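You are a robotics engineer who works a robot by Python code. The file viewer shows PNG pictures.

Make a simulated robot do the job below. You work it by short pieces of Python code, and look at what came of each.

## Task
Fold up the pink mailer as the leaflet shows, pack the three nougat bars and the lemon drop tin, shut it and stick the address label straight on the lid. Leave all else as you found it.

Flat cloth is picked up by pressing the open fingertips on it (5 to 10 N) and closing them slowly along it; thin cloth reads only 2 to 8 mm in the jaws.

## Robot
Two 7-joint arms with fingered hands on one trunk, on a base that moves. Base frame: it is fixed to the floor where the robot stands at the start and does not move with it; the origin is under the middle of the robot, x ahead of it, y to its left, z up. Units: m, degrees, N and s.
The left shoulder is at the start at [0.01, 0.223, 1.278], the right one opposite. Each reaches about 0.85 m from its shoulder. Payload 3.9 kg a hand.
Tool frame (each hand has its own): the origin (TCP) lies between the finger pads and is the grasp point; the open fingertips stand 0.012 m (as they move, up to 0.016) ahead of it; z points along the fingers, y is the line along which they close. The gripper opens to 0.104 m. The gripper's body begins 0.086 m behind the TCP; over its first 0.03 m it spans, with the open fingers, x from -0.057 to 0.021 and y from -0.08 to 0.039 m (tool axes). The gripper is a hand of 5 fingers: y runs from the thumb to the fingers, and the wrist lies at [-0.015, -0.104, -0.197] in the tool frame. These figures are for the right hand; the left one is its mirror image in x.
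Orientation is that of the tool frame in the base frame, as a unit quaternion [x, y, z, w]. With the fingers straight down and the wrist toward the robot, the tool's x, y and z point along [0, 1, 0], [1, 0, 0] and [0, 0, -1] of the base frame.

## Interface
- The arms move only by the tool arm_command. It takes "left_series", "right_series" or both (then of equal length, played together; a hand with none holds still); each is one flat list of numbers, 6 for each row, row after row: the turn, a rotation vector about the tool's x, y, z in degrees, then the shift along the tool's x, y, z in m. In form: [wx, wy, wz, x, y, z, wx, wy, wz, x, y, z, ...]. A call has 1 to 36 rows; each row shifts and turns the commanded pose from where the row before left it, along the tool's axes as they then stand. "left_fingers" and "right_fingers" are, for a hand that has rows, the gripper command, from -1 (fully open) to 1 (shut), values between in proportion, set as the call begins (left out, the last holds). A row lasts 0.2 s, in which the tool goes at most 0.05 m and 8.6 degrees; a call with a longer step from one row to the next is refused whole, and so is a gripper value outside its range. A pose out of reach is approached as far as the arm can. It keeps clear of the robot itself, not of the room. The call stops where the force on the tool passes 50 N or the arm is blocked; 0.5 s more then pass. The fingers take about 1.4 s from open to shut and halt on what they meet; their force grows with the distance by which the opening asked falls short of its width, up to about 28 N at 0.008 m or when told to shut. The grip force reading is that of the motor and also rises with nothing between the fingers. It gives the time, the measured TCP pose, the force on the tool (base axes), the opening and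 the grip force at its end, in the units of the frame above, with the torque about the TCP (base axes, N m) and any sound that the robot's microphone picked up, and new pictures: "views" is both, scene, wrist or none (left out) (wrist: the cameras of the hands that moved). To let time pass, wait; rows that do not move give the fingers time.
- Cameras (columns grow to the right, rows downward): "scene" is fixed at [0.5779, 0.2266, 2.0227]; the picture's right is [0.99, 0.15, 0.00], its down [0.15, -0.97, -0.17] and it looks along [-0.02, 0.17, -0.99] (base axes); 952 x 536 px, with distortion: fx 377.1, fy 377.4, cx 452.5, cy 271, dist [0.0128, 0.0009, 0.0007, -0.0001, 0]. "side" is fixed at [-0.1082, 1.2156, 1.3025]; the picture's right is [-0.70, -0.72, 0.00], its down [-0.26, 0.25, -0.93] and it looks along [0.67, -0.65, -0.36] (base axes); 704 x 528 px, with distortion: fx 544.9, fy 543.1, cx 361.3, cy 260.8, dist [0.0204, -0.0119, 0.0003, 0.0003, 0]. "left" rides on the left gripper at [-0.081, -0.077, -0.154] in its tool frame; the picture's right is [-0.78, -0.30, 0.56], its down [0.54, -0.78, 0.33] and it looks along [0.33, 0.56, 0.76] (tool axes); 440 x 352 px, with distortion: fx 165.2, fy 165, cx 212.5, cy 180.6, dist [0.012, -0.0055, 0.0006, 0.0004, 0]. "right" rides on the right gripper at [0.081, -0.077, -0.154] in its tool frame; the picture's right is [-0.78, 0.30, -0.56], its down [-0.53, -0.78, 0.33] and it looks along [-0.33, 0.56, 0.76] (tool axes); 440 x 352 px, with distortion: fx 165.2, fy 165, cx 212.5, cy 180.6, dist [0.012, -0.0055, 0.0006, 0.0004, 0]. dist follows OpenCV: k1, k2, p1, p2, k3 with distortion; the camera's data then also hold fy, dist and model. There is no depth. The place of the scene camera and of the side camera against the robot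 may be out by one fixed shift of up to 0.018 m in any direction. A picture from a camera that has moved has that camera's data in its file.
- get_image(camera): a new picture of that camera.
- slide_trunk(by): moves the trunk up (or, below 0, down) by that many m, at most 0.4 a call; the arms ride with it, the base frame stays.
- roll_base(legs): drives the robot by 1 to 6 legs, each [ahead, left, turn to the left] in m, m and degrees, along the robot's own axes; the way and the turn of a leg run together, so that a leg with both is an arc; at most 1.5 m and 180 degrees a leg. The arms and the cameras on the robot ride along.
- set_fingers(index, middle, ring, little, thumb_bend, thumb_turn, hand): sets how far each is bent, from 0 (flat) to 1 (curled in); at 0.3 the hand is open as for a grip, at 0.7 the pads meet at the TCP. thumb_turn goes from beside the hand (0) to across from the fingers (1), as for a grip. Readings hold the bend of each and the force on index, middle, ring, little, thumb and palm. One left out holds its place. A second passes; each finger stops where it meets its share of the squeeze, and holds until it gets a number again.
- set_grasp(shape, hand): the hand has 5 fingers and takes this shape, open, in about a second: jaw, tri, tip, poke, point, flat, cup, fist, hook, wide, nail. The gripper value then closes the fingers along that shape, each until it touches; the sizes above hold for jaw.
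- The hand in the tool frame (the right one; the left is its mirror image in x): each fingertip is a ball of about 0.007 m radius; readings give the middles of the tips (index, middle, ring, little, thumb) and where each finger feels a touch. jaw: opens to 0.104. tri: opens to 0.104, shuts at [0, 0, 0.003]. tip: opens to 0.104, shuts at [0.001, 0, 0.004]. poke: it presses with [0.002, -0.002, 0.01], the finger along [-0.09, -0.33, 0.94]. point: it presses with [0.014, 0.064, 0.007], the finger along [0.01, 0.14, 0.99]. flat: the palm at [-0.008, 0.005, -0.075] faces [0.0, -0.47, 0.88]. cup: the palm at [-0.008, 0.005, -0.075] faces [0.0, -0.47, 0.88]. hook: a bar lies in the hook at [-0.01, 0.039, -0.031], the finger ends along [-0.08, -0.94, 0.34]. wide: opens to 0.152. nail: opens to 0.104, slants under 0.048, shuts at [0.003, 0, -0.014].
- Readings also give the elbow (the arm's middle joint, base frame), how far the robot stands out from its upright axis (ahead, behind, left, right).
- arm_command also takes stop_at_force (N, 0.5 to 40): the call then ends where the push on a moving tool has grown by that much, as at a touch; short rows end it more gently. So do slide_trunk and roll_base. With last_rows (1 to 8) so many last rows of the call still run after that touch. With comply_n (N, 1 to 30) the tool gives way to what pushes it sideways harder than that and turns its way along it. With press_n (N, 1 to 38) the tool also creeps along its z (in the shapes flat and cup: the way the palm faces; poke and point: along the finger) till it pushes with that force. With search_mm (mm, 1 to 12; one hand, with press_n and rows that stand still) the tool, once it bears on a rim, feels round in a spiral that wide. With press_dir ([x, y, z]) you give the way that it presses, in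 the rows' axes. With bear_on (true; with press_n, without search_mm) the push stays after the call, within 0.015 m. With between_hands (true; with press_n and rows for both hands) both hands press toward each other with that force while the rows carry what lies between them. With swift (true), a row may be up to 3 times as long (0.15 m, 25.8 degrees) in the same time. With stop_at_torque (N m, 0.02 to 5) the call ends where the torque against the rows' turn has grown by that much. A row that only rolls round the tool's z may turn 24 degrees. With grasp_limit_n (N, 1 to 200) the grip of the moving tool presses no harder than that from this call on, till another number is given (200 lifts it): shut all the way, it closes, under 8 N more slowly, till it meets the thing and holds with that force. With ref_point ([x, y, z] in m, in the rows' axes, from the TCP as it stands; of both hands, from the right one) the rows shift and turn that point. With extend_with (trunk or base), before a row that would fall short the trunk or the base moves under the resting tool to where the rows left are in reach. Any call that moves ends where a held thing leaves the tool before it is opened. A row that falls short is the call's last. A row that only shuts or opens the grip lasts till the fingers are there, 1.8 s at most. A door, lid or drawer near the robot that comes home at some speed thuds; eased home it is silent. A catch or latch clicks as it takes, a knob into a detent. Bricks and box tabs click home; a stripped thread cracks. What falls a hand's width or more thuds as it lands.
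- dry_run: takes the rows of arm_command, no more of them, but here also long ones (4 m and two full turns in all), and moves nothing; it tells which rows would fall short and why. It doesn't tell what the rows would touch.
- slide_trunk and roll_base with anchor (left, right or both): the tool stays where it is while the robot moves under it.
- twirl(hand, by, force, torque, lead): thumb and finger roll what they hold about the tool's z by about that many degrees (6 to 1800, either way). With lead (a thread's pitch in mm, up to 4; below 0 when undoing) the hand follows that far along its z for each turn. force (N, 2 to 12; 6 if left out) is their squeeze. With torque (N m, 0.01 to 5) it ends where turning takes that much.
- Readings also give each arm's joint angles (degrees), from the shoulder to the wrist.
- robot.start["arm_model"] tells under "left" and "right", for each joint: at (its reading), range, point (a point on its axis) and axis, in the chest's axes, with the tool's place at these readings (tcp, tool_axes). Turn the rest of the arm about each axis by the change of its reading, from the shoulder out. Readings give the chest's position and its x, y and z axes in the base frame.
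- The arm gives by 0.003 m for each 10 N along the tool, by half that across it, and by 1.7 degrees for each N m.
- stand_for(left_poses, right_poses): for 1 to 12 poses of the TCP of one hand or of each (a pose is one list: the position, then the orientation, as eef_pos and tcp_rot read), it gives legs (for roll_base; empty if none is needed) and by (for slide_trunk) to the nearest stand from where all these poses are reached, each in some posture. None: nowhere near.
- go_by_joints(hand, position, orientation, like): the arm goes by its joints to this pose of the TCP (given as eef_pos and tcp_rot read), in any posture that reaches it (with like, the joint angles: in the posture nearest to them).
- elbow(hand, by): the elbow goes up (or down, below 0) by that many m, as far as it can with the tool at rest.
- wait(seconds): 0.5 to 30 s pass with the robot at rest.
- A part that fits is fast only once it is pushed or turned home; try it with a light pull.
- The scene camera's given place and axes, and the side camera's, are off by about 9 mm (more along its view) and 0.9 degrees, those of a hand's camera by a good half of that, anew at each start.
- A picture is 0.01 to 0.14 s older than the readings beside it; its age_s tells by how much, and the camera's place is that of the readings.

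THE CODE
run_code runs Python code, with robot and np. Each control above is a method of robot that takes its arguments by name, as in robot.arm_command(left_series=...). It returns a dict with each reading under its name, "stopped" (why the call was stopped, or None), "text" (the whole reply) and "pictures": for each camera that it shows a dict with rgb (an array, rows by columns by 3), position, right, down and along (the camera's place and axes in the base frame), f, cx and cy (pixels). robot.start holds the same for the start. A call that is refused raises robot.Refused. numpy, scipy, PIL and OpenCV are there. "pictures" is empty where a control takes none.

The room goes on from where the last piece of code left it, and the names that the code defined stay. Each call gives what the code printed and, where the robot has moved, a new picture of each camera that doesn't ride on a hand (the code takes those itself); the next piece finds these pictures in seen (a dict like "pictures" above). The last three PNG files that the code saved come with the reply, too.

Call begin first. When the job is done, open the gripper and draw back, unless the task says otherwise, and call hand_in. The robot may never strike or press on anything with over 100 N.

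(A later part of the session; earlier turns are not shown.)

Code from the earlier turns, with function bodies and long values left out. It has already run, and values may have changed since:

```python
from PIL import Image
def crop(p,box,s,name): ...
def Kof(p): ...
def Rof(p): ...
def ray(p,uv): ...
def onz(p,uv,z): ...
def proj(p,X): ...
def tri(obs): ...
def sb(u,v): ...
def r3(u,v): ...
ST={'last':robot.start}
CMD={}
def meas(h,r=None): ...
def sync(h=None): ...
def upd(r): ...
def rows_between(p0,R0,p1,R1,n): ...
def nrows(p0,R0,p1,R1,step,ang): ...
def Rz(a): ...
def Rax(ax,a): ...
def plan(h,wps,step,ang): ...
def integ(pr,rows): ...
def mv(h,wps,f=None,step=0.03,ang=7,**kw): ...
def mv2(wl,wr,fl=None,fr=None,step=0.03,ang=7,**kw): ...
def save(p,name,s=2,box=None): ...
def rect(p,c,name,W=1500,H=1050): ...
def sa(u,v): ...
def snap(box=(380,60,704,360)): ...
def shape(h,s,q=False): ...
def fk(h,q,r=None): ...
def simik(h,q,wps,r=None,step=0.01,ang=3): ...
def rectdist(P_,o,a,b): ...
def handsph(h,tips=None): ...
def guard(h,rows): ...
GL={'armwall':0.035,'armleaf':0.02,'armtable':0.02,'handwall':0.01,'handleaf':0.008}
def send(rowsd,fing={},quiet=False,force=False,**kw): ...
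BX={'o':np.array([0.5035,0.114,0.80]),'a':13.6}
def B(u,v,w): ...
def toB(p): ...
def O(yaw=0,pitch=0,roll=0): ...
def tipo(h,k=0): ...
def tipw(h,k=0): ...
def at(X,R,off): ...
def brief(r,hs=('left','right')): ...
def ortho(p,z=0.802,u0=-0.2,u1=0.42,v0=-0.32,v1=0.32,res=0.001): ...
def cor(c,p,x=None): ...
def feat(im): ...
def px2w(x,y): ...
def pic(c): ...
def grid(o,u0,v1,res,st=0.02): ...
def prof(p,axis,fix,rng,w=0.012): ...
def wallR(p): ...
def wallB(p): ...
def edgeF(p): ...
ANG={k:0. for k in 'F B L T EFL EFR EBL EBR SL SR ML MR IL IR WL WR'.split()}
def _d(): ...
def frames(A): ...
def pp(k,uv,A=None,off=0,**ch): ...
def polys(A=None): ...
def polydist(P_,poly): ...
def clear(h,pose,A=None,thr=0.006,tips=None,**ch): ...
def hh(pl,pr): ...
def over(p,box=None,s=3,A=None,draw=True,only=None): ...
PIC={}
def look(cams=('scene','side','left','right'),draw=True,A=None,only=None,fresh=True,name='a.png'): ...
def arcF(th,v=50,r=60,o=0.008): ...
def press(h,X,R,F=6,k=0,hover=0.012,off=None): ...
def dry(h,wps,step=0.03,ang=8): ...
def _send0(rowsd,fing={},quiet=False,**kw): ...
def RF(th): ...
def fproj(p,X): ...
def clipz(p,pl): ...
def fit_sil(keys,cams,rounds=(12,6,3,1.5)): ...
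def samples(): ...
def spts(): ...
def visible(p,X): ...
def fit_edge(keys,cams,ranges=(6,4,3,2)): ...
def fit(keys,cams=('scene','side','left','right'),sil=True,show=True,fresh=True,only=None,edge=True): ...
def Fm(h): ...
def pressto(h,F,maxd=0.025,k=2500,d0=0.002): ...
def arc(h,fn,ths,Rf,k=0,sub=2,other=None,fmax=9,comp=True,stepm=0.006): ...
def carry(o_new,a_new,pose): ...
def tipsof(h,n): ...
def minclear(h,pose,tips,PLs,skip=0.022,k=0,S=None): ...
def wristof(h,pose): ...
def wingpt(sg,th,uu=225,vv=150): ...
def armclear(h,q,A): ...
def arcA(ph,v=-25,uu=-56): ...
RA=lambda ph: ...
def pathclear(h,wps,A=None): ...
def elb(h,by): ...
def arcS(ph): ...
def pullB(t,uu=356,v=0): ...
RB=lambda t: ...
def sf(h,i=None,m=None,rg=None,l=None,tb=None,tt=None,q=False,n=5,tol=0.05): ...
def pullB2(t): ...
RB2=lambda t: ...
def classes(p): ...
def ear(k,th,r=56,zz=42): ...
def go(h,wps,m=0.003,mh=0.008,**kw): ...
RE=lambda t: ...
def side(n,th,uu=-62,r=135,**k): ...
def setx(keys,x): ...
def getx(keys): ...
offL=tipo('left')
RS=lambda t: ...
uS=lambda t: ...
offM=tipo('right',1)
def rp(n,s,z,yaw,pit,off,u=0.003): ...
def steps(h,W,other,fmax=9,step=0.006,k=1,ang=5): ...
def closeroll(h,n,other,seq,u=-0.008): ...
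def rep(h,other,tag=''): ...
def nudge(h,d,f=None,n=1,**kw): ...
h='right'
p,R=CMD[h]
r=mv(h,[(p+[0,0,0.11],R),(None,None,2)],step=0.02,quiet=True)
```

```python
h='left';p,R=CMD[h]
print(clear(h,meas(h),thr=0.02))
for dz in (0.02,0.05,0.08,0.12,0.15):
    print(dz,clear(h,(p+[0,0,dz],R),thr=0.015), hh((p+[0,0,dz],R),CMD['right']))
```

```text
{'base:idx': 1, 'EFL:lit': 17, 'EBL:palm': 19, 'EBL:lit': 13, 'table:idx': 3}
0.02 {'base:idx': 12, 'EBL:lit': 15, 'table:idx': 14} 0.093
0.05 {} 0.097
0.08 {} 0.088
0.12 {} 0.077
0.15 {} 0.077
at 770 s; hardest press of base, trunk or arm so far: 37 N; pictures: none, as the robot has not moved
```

```python
h='left';p,R=CMD[h]
r=mv(h,[(p+[0,0,0.012],R,3),(None,None,2)],quiet=True);brief(r)
r=mv(h,[(p+[0,0,0.15],R),(None,None,2)],step=0.02,quiet=True);brief(r)
print(toB(CMD[h][0]))
print(GL)
fit('x y a F B L SL',('scene','side','left','right'),sil=False)
```

```text
t=771.6   L tcpB=[-0.027  0.069  0.033] idxB=[0.0156 0.0263 0.0144] F=[-0.2 -0.4 -0.3] ff=[0.2, 0.0, 0.0, 0.0, 0.0, 0.0] q=[ 63   9 -93  80  50 -66  47]
  R tcpB=[-0.009 -0.119  0.147] idxB=[-0.0149 -0.0992  0.1433] F=[-0.2 -0.2 -0.3] ff=[0.0, 0.1, 0.0, 0.0, 0.0, 0.1] q=[ 35  39 -22  88  82 -95 -66] elw=0.15
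t=773.4   L tcpB=[-0.028  0.069  0.17 ] idxB=[0.0143 0.0263 0.1515] F=[-0.5  0.1  0.4] ff=[0.0, 0.1, 0.0, 0.1, 0.1, 0.1] q=[ 74  12 -85  93  60 -80  49]
  R tcpB=[-0.009 -0.119  0.147] idxB=[-0.0149 -0.0992  0.1431] F=[-0.2 -0.2 -0.1] ff=[0.0, 0.0, 0.0, 0.0, 0.0, 0.1] q=[ 35  39 -22  88  82 -95 -66] elw=0.15
[-0.0269  0.0694  0.1697]
{'armwall': 0.035, 'armleaf': 0.02, 'armtable': 0.02, 'handwall': 0.01, 'handleaf': 0.008}
fit (1922, 0.51) [0.4192 0.1838 0.8   ] 3.16 {'F': 87.9, 'B': 83.0, 'L': 2.8, 'T': 0.9, 'EFL': 90.0, 'EFR': 88.6, 'EBL': 90.0, 'EBR': 89.9, 'SL': 52.0, 'SR': 90.0, 'ML': 3.0, 'MR': 90.0, 'IL': 3.0, 'IR': 90.0}
at 773 s; hardest press of base, trunk or arm so far: 37 N; pictures: scene, side, a.png
```

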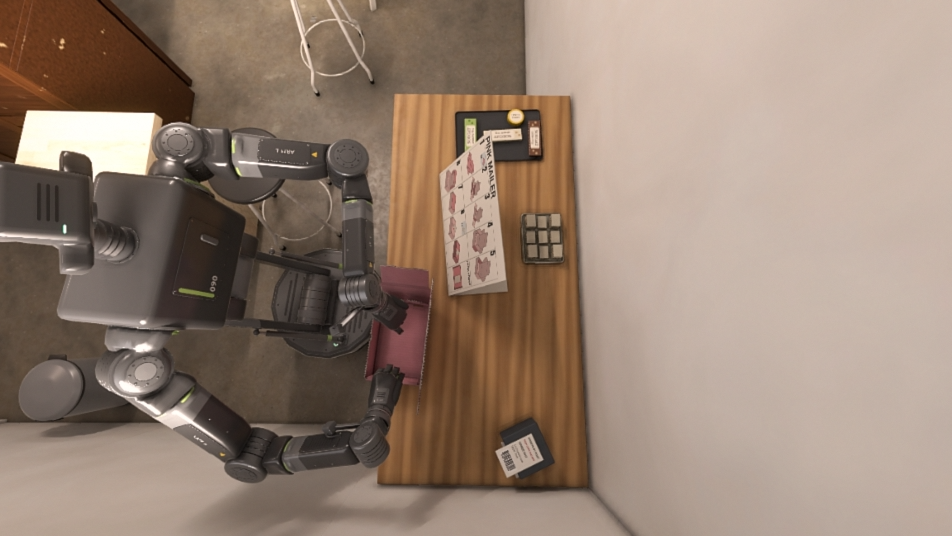

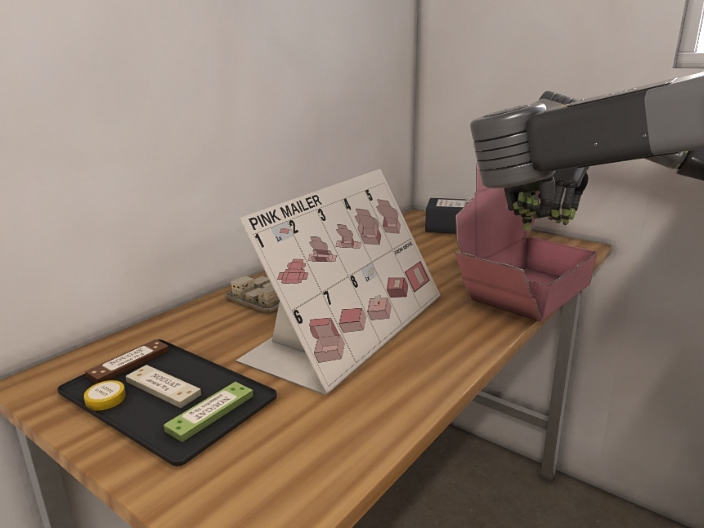

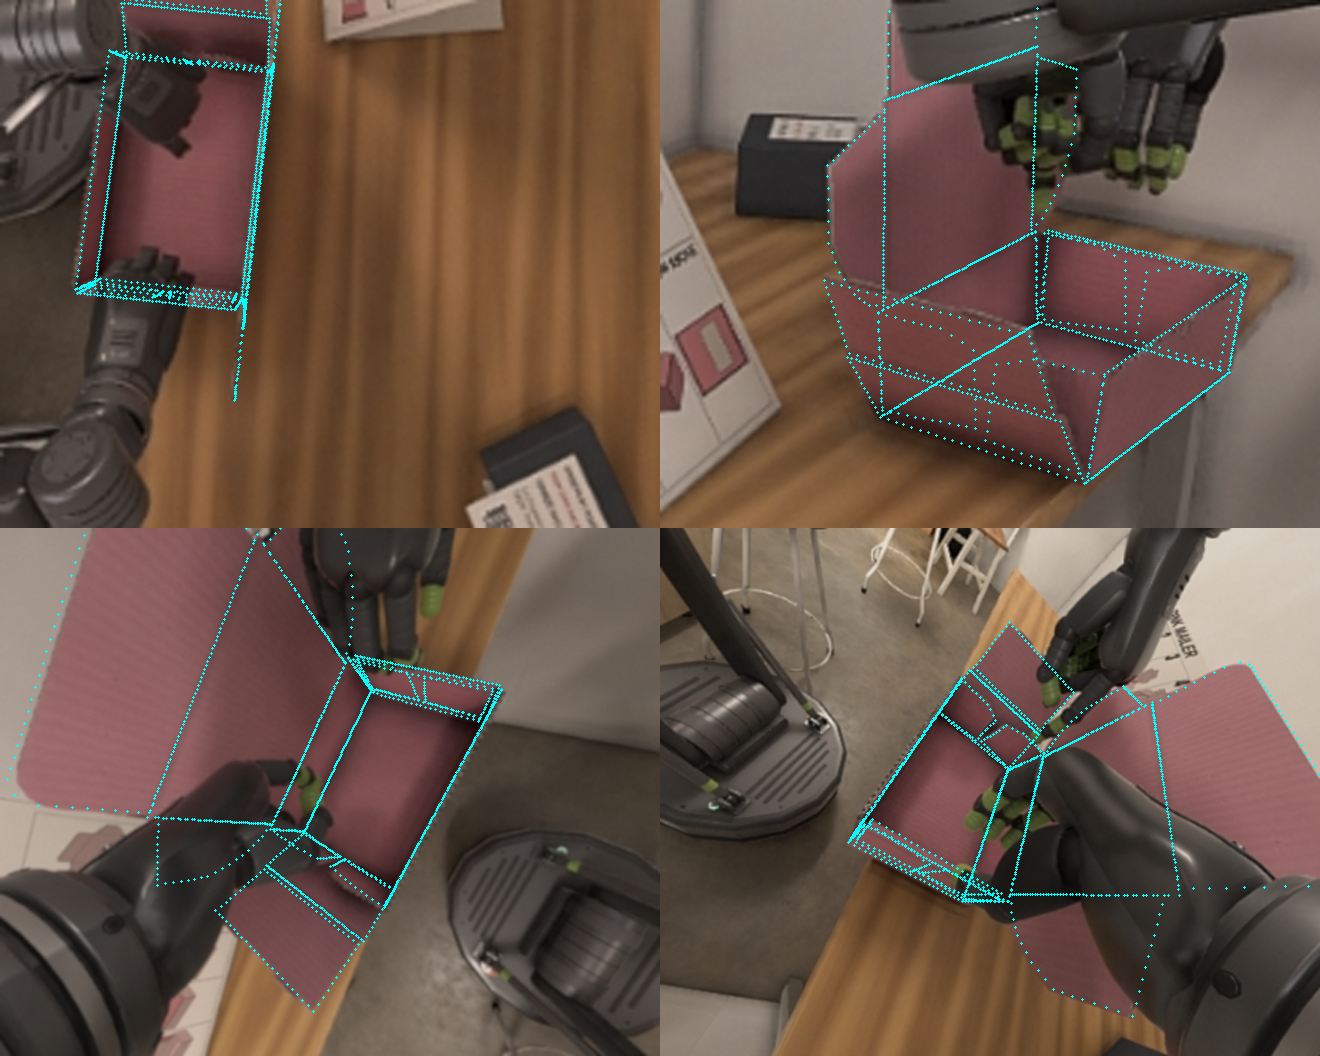

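```python
ANG['B']=85;ANG['L']=0.5
print(offM,offL)
offML=offM*np.array([-1,1,1])
for w_ in [(-0.16,0.13,45,-10),(-0.135,0.11,45,-10),(-0.06,0.125,70,-5),(-0.008,0.138,88,3),(0.008,0.138,90,7),(0.0226,0.135,90,10),(0.047,0.117,90,15),(0.053,0.105,90,17),(0.055,0.093,90,18),(0.057,0.078,90,14),(0.058,0.062,90,8),(0.058,0.048,90,2)]:
    P_=rp('L',*w_,offML);print(w_,toB(P_[0]).round(3),toB(wristof('left',P_)).round(3) if True else '')
```

```text
[-0.0112  0.0327  0.0042] [-0.0135  0.0628 -0.0006]
(-0.16, 0.13, 45, -10) [-0.027  0.295  0.14 ] [-0.065  0.354  0.352]
(-0.135, 0.11, 45, -10) [-0.027  0.27   0.12 ] [-0.065  0.329  0.332]
(-0.06, 0.125, 70, -5) [-0.019  0.207  0.132] [-0.034  0.293  0.337]
(-0.008, 0.138, 88, 3) [-0.009  0.161  0.14 ] [0.002 0.276 0.332]
(0.008, 0.138, 90, 7) [-0.008  0.145  0.138] [0.007 0.273 0.321]
(0.0226, 0.135, 90, 10) [-0.008  0.131  0.133] [0.007 0.267 0.309]
(0.047, 0.117, 90, 15) [-0.008  0.106  0.113] [0.007 0.258 0.276]
(0.053, 0.105, 90, 17) [-0.008  0.1    0.099] [0.007 0.257 0.257]
(0.055, 0.093, 90, 18) [-0.008  0.098  0.087] [0.007 0.258 0.242]
(0.057, 0.078, 90, 14) [-0.008  0.096  0.074] [0.007 0.245 0.24 ]
(0.058, 0.062, 90, 8) [-0.008  0.095  0.062] [0.007 0.226 0.242]
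(0.058, 0.048, 90, 2) [-0.008  0.095  0.051] [0.007 0.206 0.244]
at 773 s; hardest press of base, trunk or arm so far: 37 N; pictures: none, as the robot has not moved
```

```python
h='left';p,R=CMD[h]
P1=rp('L',-0.15,0.2,40,-12,offML)
r=go(h,[(p+[0,0,0.03],R),P1]);brief(r)
shape('left','jaw')
r=mv(h,[(None,None,4)],f=0.0,quiet=True,grasp_limit_n=200);print(r['left_fingertips'],r['left_finger_gap'])
shape('right','point')
print(ST['last']['right_fingertips'])
offR=offL*np.array([-1,1,1])
for yaw,pit in ((32,-18),(40,-15),(45,-15),(50,-12)):
    Ph=at(B(0.018,-0.03,0.009),O(yaw,pit),offR)
    print(yaw,pit,clear('right',Ph,thr=0.02), dry('right',[(Ph[0]+[0,0,0.14],Ph[1]),Ph]))
    print([round(hh(rp('L',*w_,offML),Ph),3) for w_ in [(0.008,0.138,90,7),(0.0226,0.135,90,10),(0.047,0.117,90,15),(0.055,0.093,90,18),(0.057,0.078,90,14),(0.058,0.048,90,2)]])
```

```text
t=775.7   L tcpB=[-0.028  0.284  0.211] idxB=[0.0091 0.2336 0.1977] F=[-0.6 -0.7  0.1] ff=[0.0, 0.0, 0.0, 0.0, 0.1, 0.0] q=[ 74  50 -78 115  70 -71  24]
t=775.7   L tcpB=[-0.028  0.284  0.211] idxB=[0.0091 0.2336 0.1977] F=[-0.6 -0.7  0.1] ff=[0.0, 0.0, 0.0, 0.0, 0.1, 0.0] q=[ 74  50 -78 115  70 -71  24]
  R tcpB=[-0.009 -0.116  0.147] idxB=[-0.0154 -0.0967  0.1432] F=[-0.1  0.7  0.6] ff=[0.0, 0.0, 0.1, 0.0, 0.1, 0.0] q=[ 35  39 -22  88  82 -95 -66] elw=0.15
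jaw [0.31, 0.3, 0.3, 0.33, 0.35, 0.97] [[-0.0059, 0.0581, 0.0023], [0.0114, 0.0591, 0.0034], [0.0284, 0.0592, -0.0007], [0.0428, 0.0544, -0.0179], [0.0004, -0.0595, 0.0011]]
[[-0.0062, 0.0322, 0.004], [0.0105, 0.0327, 0.0033], [0.0274, 0.0336, 0.0002], [0.0426, 0.0356, -0.0125], [0.0003, -0.0338, 0.0035]] 0.0513
point [0.29, 1.0, 1.0, 1.0, 0.98, 0.87] [[0.0143, 0.0626, -0.0002], [-0.0097, -0.0065, -0.0571], [-0.0244, -0.0098, -0.0642], [-0.0371, -0.0103, -0.067], [0.0177, 0.0309, -0.0264]]
[[0.0143, 0.0626, -0.0002], [-0.0097, -0.0065, -0.0571], [-0.0244, -0.0098, -0.0642], [-0.0371, -0.0103, -0.067], [0.0177, 0.0309, -0.0264]]
32 -18 {'base:idx': 0, 'EFR:lit': 15, 'EBR:palm': 17, 'EBR:lit': 9, 'SR:palm': 18, 'SR:lit': 12, 'MR:palm': 12, 'MR:lit': 7, 'MR:ring': 17, 'IR:palm': 12, 'IR:lit': 6, 'IR:ring': 15, 'table:idx': 2} every row is in reach {'armwall': 0.103, 'armleaf': 0.35, 'armtable': 0.203, 'handwall': 0.164, 'handleaf': 0.214} q=[ 24.  32. -34.  98.  39. -80.   1.]
[0.112, 0.103, 0.093, 0.088, 0.08, 0.06]
40 -15 {'base:idx': 0, 'EFR:lit': 18, 'EFR:ring': 17, 'EBR:palm': 15, 'EBR:lit': 7, 'EBR:ring': 15, 'SR:palm': 17, 'SR:lit': 10, 'SR:ring': 17, 'MR:palm': 11, 'MR:lit': 4, 'MR:ring': 12, 'IR:palm': 11, 'IR:lit': 3, 'IR:ring': 11, 'table:idx': 2} every row is in reach {'armwall': 0.103, 'armleaf': 0.359, 'armtable': 0.197, 'handwall': 0.164, 'handleaf': 0.215} q=[ 23.  33. -32.  96.  43. -76. -10.]
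[0.134, 0.124, 0.106, 0.089, 0.081, 0.061]
45 -15 {'base:idx': 0, 'EFR:ring': 19, 'EBR:palm': 16, 'EBR:lit': 7, 'EBR:ring': 13, 'SR:palm': 18, 'SR:lit': 9, 'SR:ring': 16, 'MR:palm': 12, 'MR:lit': 3, 'MR:ring': 11, 'IR:palm': 12, 'IR:lit': 3, 'IR:ring': 10, 'table:idx': 2} every row is in reach {'armwall': 0.104, 'armleaf': 0.358, 'armtable': 0.197, 'handwall': 0.166, 'handleaf': 0.215} q=[ 24.  33. -32.  94.  46. -76. -16.]
[0.143, 0.132, 0.107, 0.088, 0.08, 0.061]
50 -12 {'base:idx': 0, 'EFR:ring': 19, 'EBR:palm': 15, 'EBR:lit': 4, 'EBR:ring': 11, 'SR:palm': 16, 'SR:lit': 7, 'SR:ring': 14, 'MR:palm': 11, 'MR:lit': 0, 'MR:ring': 8, 'MR:mid': 18, 'IR:palm': 11, 'IR:lit': 0, 'IR:ring': 7, 'IR:mid': 18, 'table:idx': 2} every row is in reach {'armwall': 0.104, 'armleaf': 0.366, 'armtable': 0.191, 'handwall': 0.164, 'handleaf': 0.216} q=[ 23.  34. -30.  93.  50. -74. -24.]
[0.151, 0.138, 0.108, 0.089, 0.082, 0.061]
at 782 s; hardest press of base, trunk or arm so far: 37 N; pictures: scene, side
```

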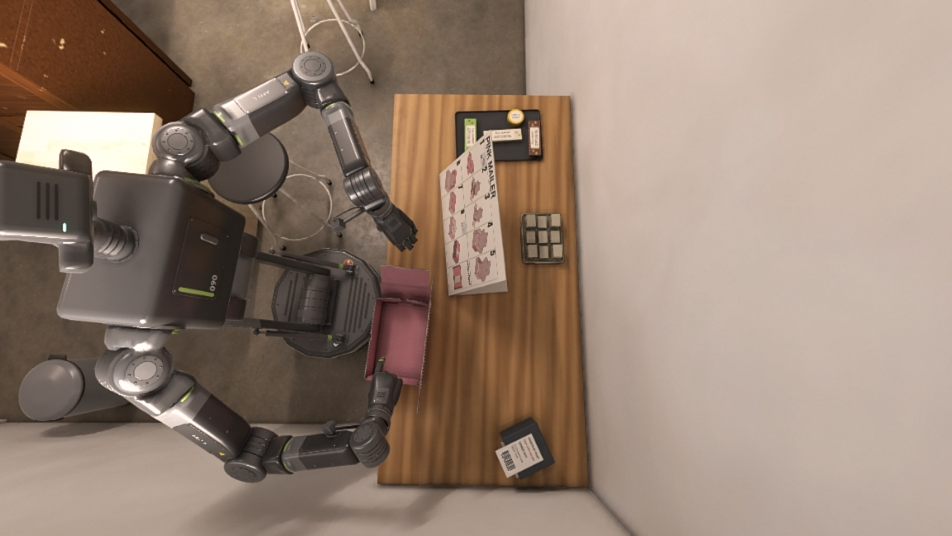

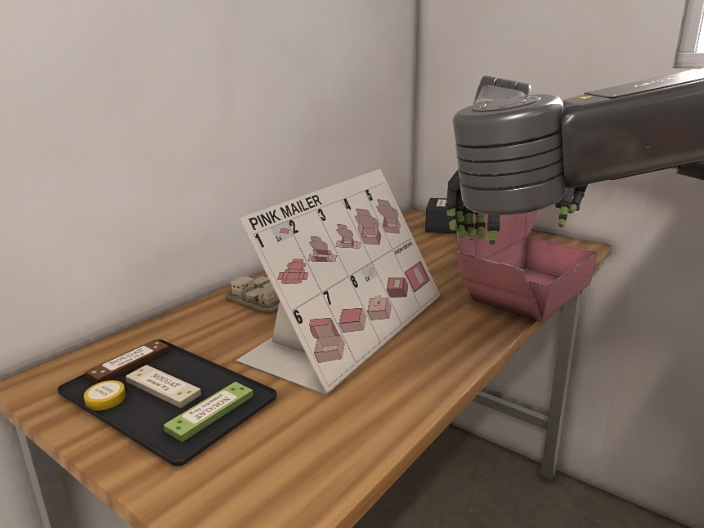

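```python
h='right';p,R=CMD[h]
Ph=at(B(0.018,-0.018,0.016),O(32,-18),offR)
r=go(h,[(p+[0,0,0.02],R),(Ph[0]+[0,0,0.14],Ph[1]),Ph],step=0.02);brief(r)
pressto(h,13,k=1600)
print(clear(h,meas(h),thr=0.02))
```

```text
t=786.9   R tcpB=[-0.026 -0.063  0.035] idxB=[ 0.0164 -0.0186  0.0157] F=[0.5 0.5 0.1] ff=[0.0, 0.0, 0.0, 0.0, 0.1, 0.1] q=[ 24  32 -35  98  39 -82   2] elw=0.19
t=786.9   L tcpB=[-0.028  0.283  0.21 ] idxB=[-0.0081  0.2584  0.1996] F=[ 0.1  0.1 -0.2] ff=[0.1, 0.0, 0.0, 0.1, 0.0, 0.1] q=[ 74  50 -78 115  70 -71  24]
  R tcpB=[-0.026 -0.063  0.035] idxB=[ 0.0164 -0.0186  0.0157] F=[0.5 0.5 0.1] ff=[0.0, 0.0, 0.0, 0.0, 0.1, 0.1] q=[ 24  32 -35  98  39 -82   2] elw=0.19
t=795.6   R tcpB=[-0.026 -0.062  0.027] idxB=[ 0.0165 -0.0191  0.0092] F=[-2.8 -2.7 12.4] ff=[12.1, 0.1, 0.0, 0.0, 0.0, 0.0] q=[ 23  32 -34  98  39 -79   1] elw=0.19
{'base:idx': 0, 'MR:lit': 17, 'IR:lit': 17, 'table:idx': 2}
at 796 s; hardest press of base, trunk or arm so far: 37 N; pictures: scene, side
```

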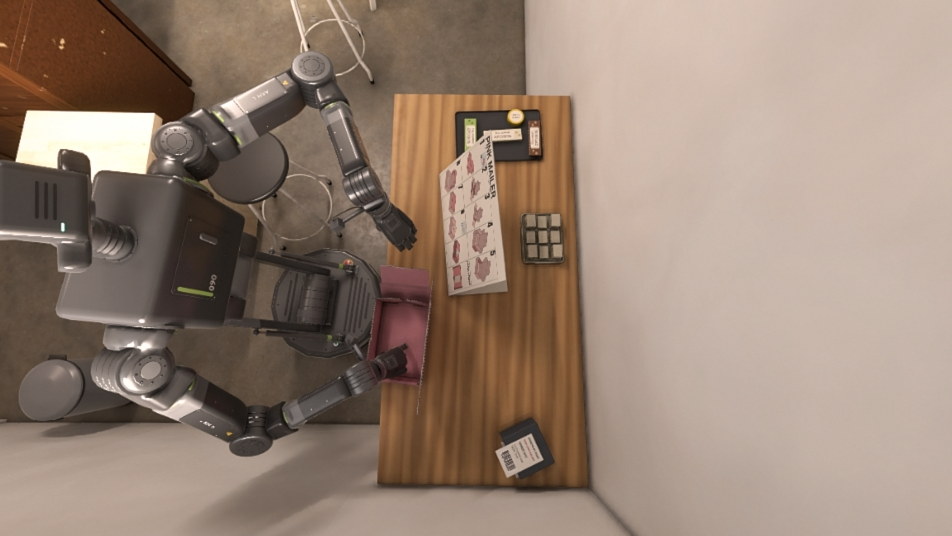

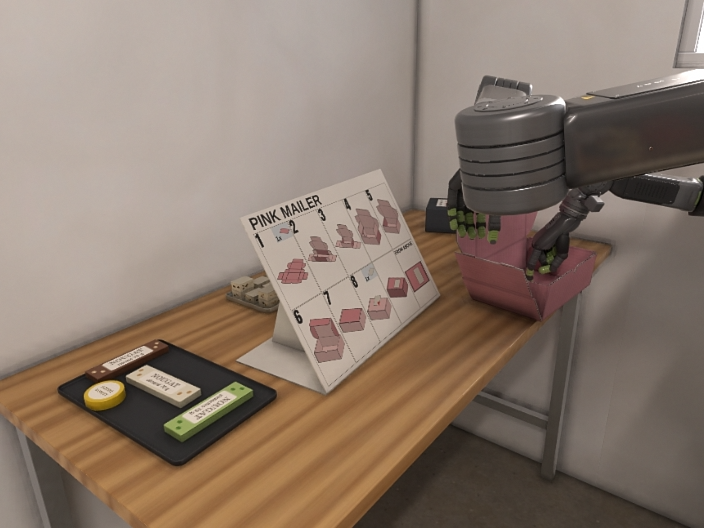

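```python
h='left';offML=tipo(h,1);print(offML)
WL_=[(-0.135,0.11,45,-10),(-0.06,0.125,70,-5),(-0.008,0.138,88,3),(0.008,0.138,90,7),(0.0226,0.135,90,10),(0.047,0.117,90,15),(0.053,0.105,90,17),(0.055,0.093,90,18),(0.057,0.078,90,14),(0.058,0.062,90,8),(0.058,0.048,90,2)]
print(dry(h,[rp('L',*w_,offML) for w_ in WL_]))
fit('x y a F SL',('scene','side','left','right'),sil=False)
print(clear(h,rp('L',*WL_[0],offML),thr=0.04))
print(pathclear(h,[rp('L',-0.15,0.11,45,-10,offML),rp('L',*WL_[0],offML)]))
```

```text
[0.0105 0.0327 0.0033]
every row is in reach {'armwall': 0.578, 'armleaf': 0.169, 'armtable': 0.194, 'handwall': 0.447, 'handleaf': 0.128} q=[ 60.  20. -85.  76.  91. -47. -46.]
fit (1793, 0.52) [0.4217 0.1839 0.8   ] 3.12 {'F': 86.1, 'B': 85.0, 'L': 0.5, 'T': 0.9, 'EFL': 90.0, 'EFR': 88.6, 'EBL': 90.0, 'EBR': 89.9, 'SL': 52.7, 'SR': 90.0, 'ML': 3.0, 'MR': 90.0, 'IL': 3.0, 'IR': 90.0}
{'IL:idx': 9, 'IL:ring': 30, 'IL:mid': 14}
((0.0086, 'IL', 'idx', '13/14'), 0.226)
at 796 s; hardest press of base, trunk or arm so far: 37 N; pictures: scene, side, a.png
```

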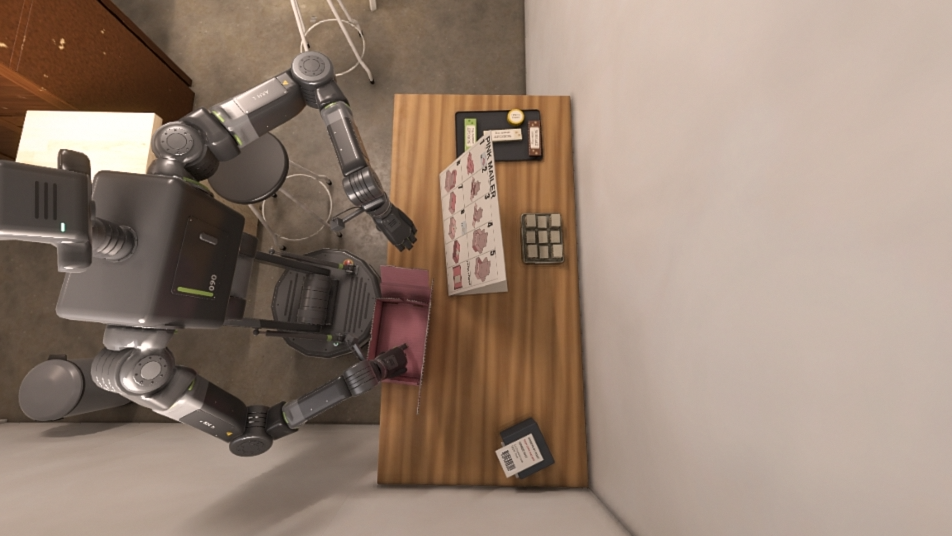

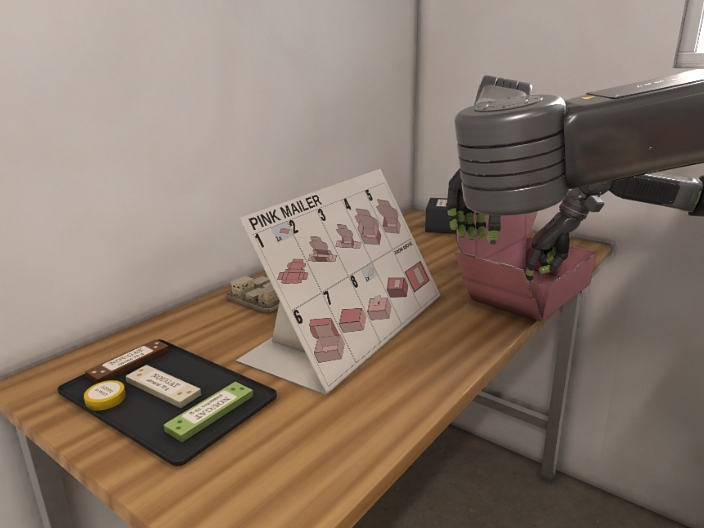

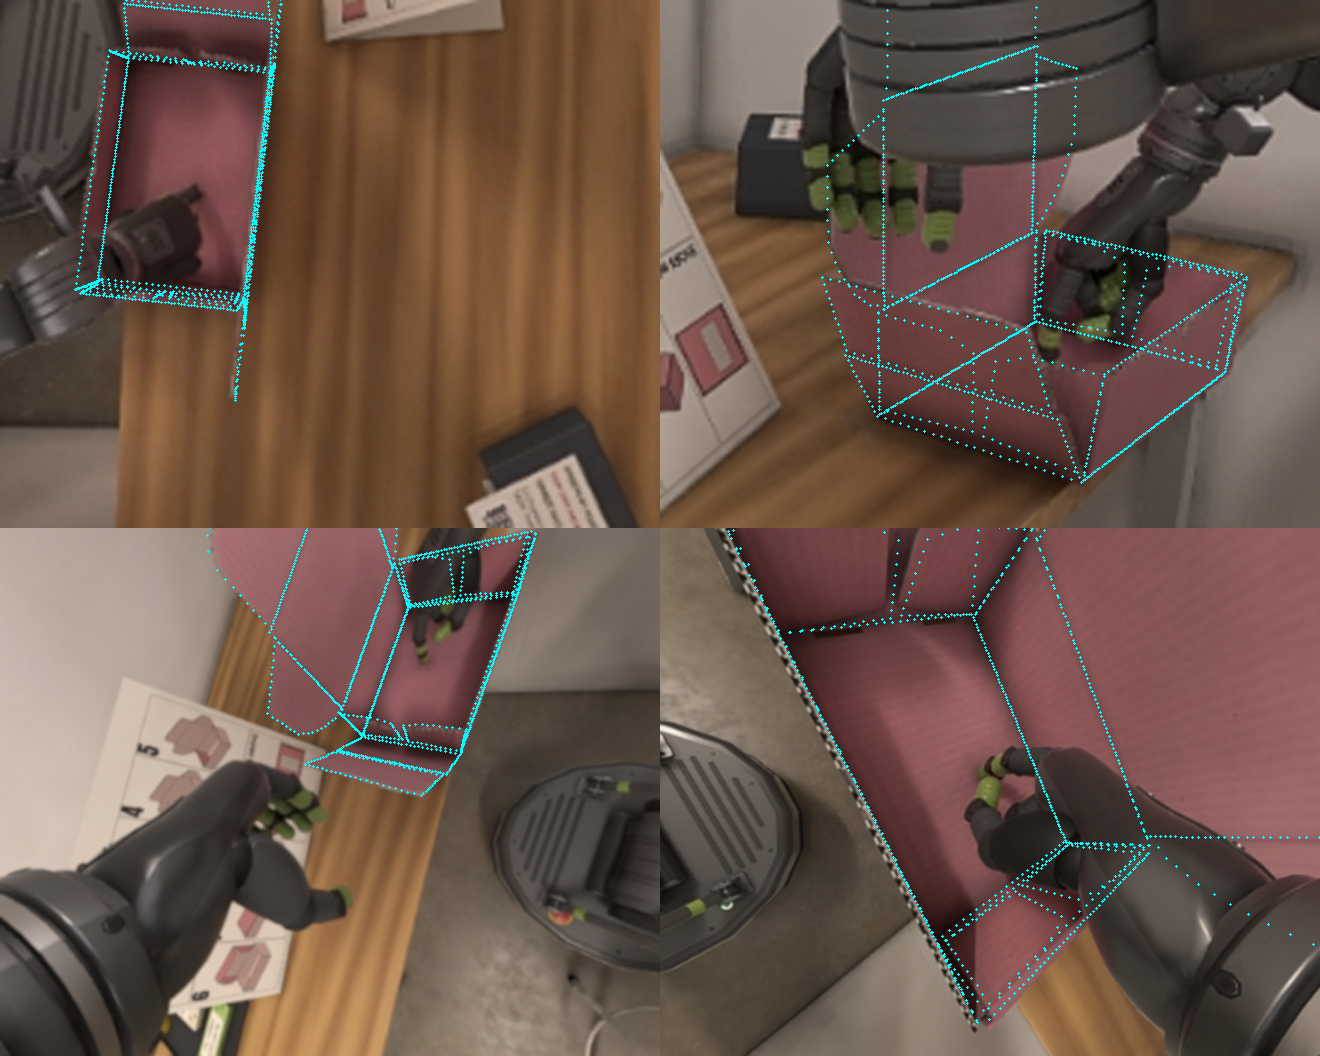

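```python
BX['o']=np.array([0.4205,0.184,0.8]);BX['a']=3.15
h='left'
r=go(h,[rp('L',-0.15,0.11,45,-10,offML),rp('L',*WL_[0],offML)],step=0.02,quiet=True)
ok=steps(h,[rp('L',*w_,offML) for w_ in WL_[1:5]],'right')
look(draw=False)
```

```text
tip [  4. 180. 126.] th [-29. 240. 132.] F [0.3 0.5 0.1] [0.0, 0.6, 0.1, 0.1, 0.0, 0.0] o [-3.8 -2.8 12.9] 
tip [  4. 129. 138.] th [-10. 195. 134.] F [-0.2  0.5 -0. ] [0.1, 0.7, 0.1, 0.0, 0.0, 0.0] o [-4.2 -2.8 12.6] 
tip [  4. 112. 138.] th [ -8. 178. 130.] F [0.5 1.7 0.3] [0.0, 1.1, 0.1, 0.0, 0.1, 0.0] o [-4.  -3.2 12.7] 
tip [  4.  96. 134.] th [ -7. 162. 123.] F [-0.1  1.5  0.4] [0.0, 1.5, 0.0, 0.1, 0.0, 0.0] o [-3.2 -2.4 12.4]
at 807 s; hardest press of base, trunk or arm so far: 37 N; pictures: scene, side, a.png
```

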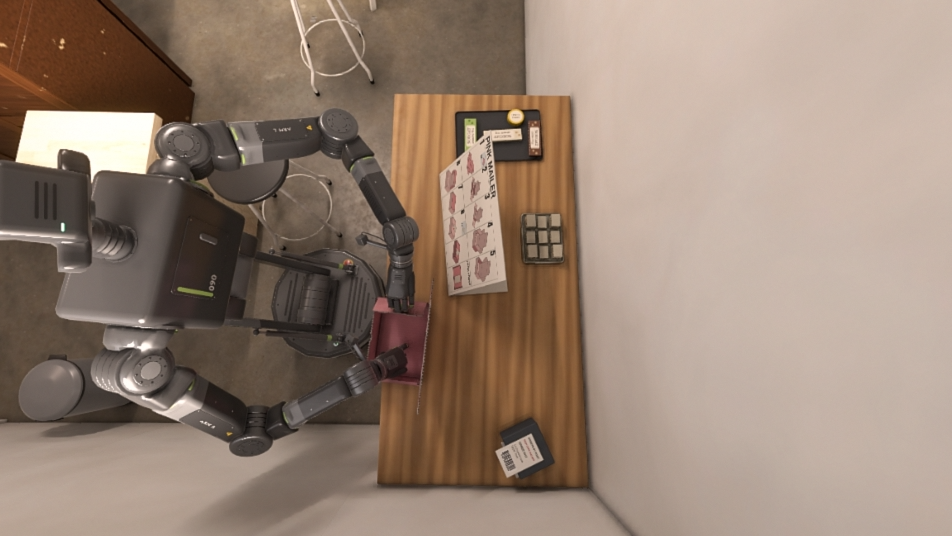

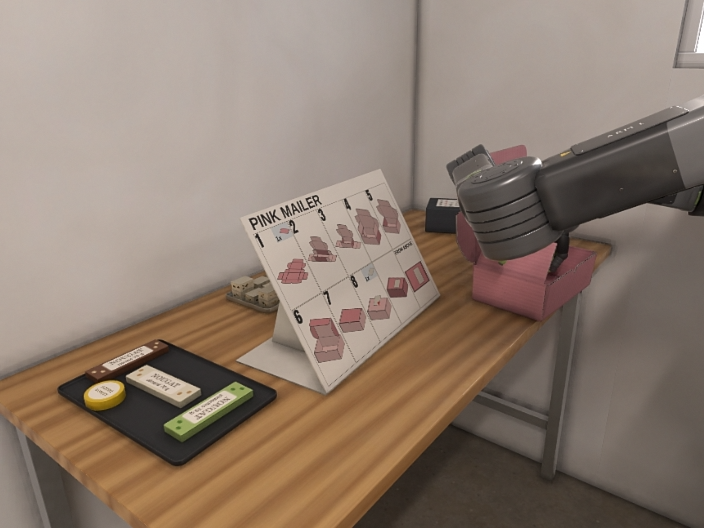

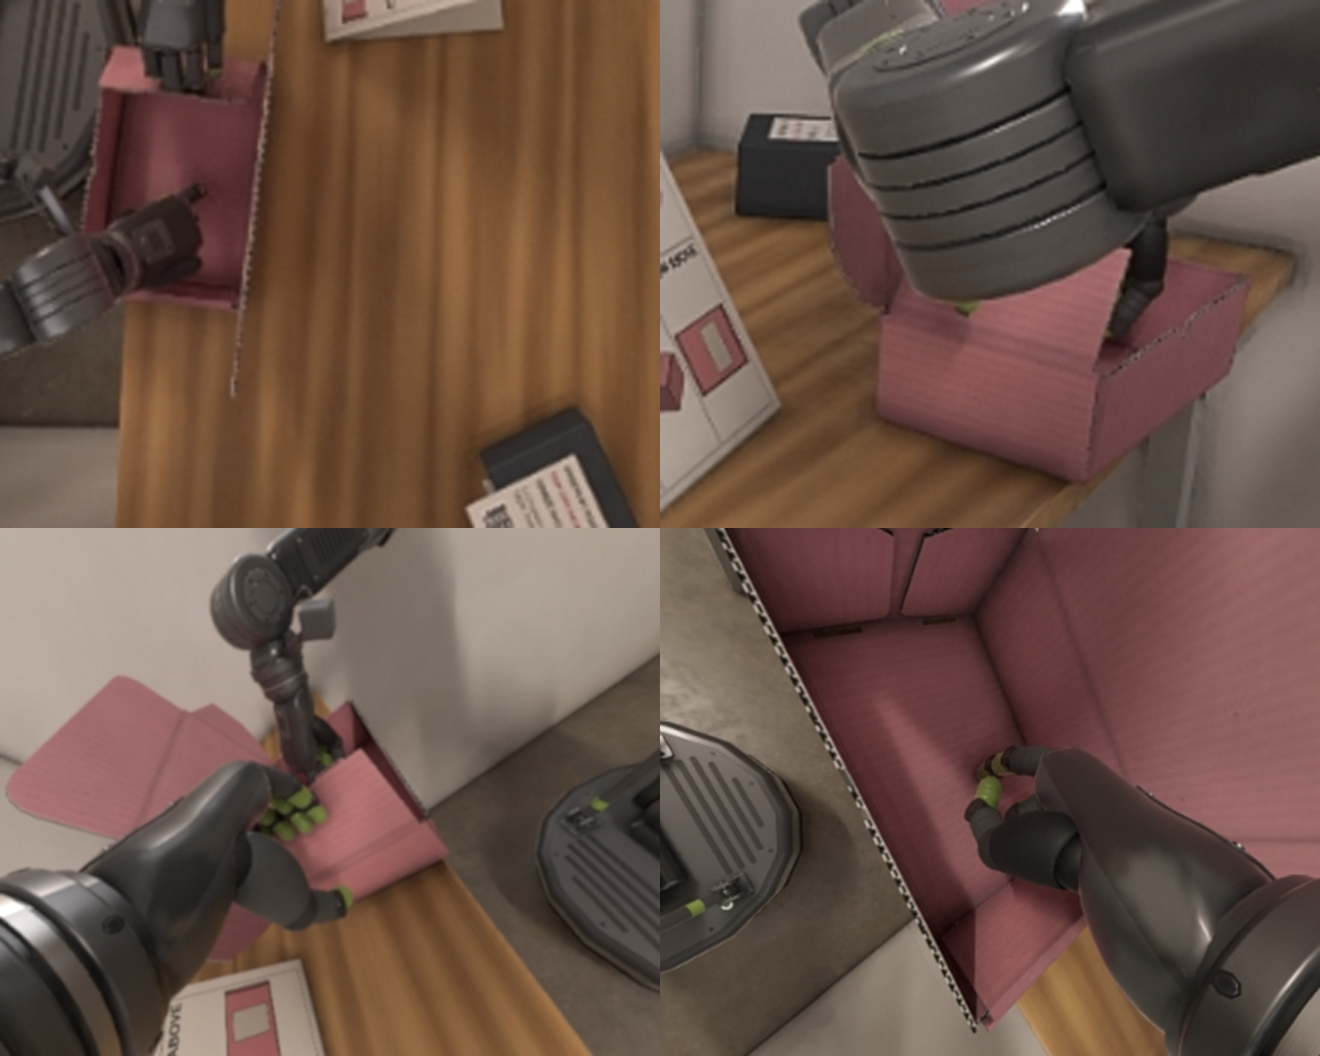

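```python
h='left'
ok=steps(h,[rp('L',*w_,offML) for w_ in [(0.047,0.117,90,15),(0.053,0.105,90,17),(0.055,0.093,90,18),(0.056,0.078,90,14),(0.056,0.062,90,8),(0.056,0.048,90,2)]],'right')
look(draw=False)
```

```text
tip [  4.  73. 118.] th [ -7. 138. 101.] F [-0.1  1.8  1.2] [1.9, 0.0, 0.0, 0.0, 0.0, 0.0] o [-2.7 -2.2 12. ] 
tip [  4.  66. 106.] th [ -7. 131.  86.] F [-0.1  0.4  2.1] [1.6, 0.4, 0.0, 0.1, 0.0, 0.1] o [-2.  -1.2 11. ] 
tip [ 6. 65. 93.] th [ -6. 129.  73.] F [-0.6 -0.3  2.1] [0.1, 1.9, 0.0, 0.1, 0.1, 0.0] o [-3.  -2.  12.6] 
tip [ 4. 65. 78.] th [ -6. 128.  63.] F [0.  0.  2.1] [0.1, 1.7, 0.0, 0.0, 0.3, 0.0] o [-2.8 -1.6 11.7] 
tip [ 4. 63. 63.] th [ -7. 130.  54.] F [ 0.3 -0.1  1.7] [0.1, 1.6, 0.0, 0.0, 0.0, 0.0] o [-2.3 -1.4 12.3] 
tip [ 5. 65. 50.] th [ -5. 131.  47.] F [-0.4 -0.6  1.8] [0.2, 1.8, 0.0, 0.1, 0.1, 0.0] o [-2.  -1.  11.9]
at 816 s; hardest press of base, trunk or arm so far: 37 N; pictures: scene, side, a.png
```

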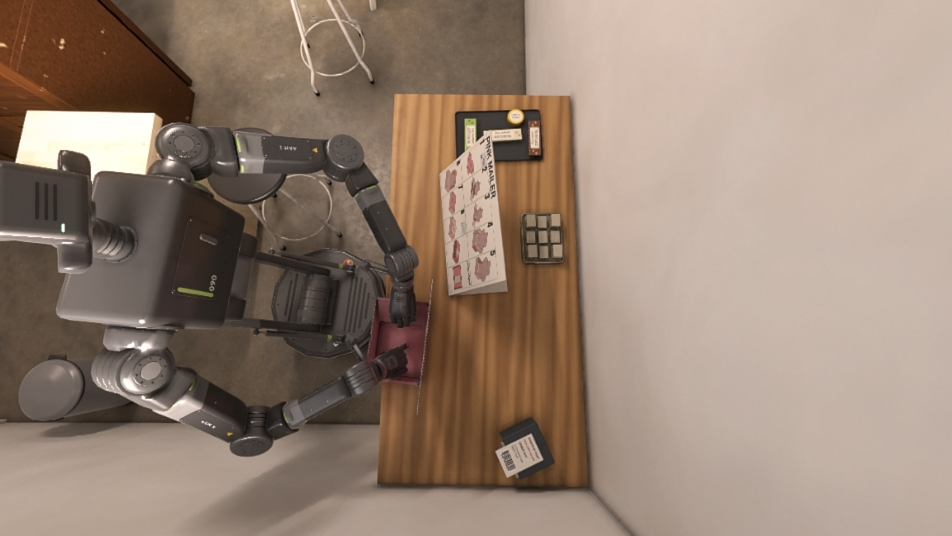

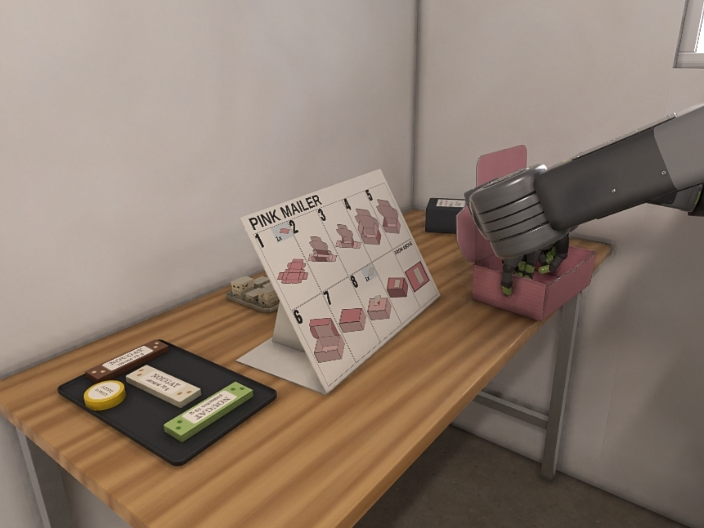

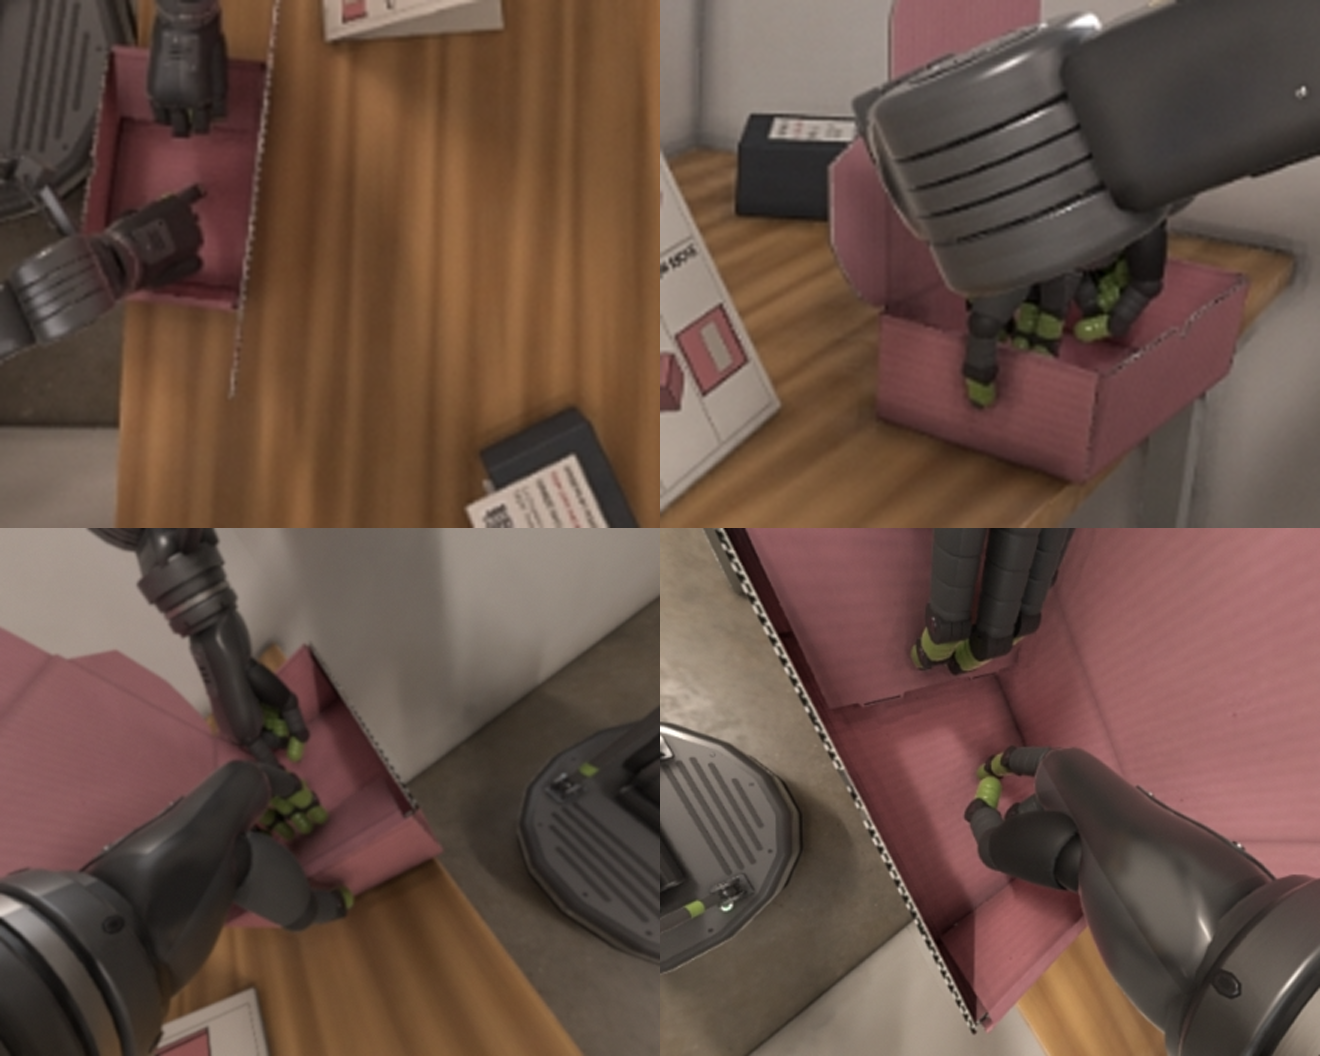

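```python
h='left'
closeroll(h,'L','right',[(0.12,0.044),(0.24,0.04),(0.36,0.036),(0.48,0.033),(0.6,0.03),(0.7,0.029)])
look(draw=False)
```

```text
0.12 tip [ 5. 71. 47.] th [ -6. 128.  47.] F [0.6 1.3 1.7] [0.4, 0.2, 1.2, 0.1, 2.4, 0.0] 0.0426 o [-1.6 -0.9 11.9] 
0.24 tip [ 5. 75. 44.] th [ -6. 129.  44.] F [0.3 2.7 3.9] [0.6, 0.3, 0.5, 0.1, 1.5, 0.0] 0.0398 o [-1.8 -1.2 11.7] 
0.36 tip [ 4. 80. 39.] th [ -8. 125.  38.] F [-0.1  3.5  4.1] [0.8, 0.4, 0.1, 0.0, 0.7, 0.0] 0.0312 o [-1.1 -2.7 12. ] 
0.48 tip [ 4. 85. 35.] th [ -6. 125.  36.] F [-0.2  2.   3.6] [0.7, 0.5, 0.1, 0.1, 0.6, 0.0] 0.0281 o [-1.3 -3.5 12.2] 
0.6 tip [ 4. 89. 33.] th [ -8. 125.  34.] F [-0.2  1.1  5.7] [3.8, 1.8, 0.0, 0.0, 5.3, 0.1] 0.0222 o [-1.3 -3.6 11.8] 
0.7 tip [ 4. 92. 36.] th [ -8. 124.  36.] F [-0.3 -1.7  6.7] [10.0, 5.8, 1.6, 0.1, 14.6, 0.0] 0.0212 o [-0.8 -2.7 11.5]
at 826 s; hardest press of base, trunk or arm so far: 37 N; pictures: scene, side, a.png
```

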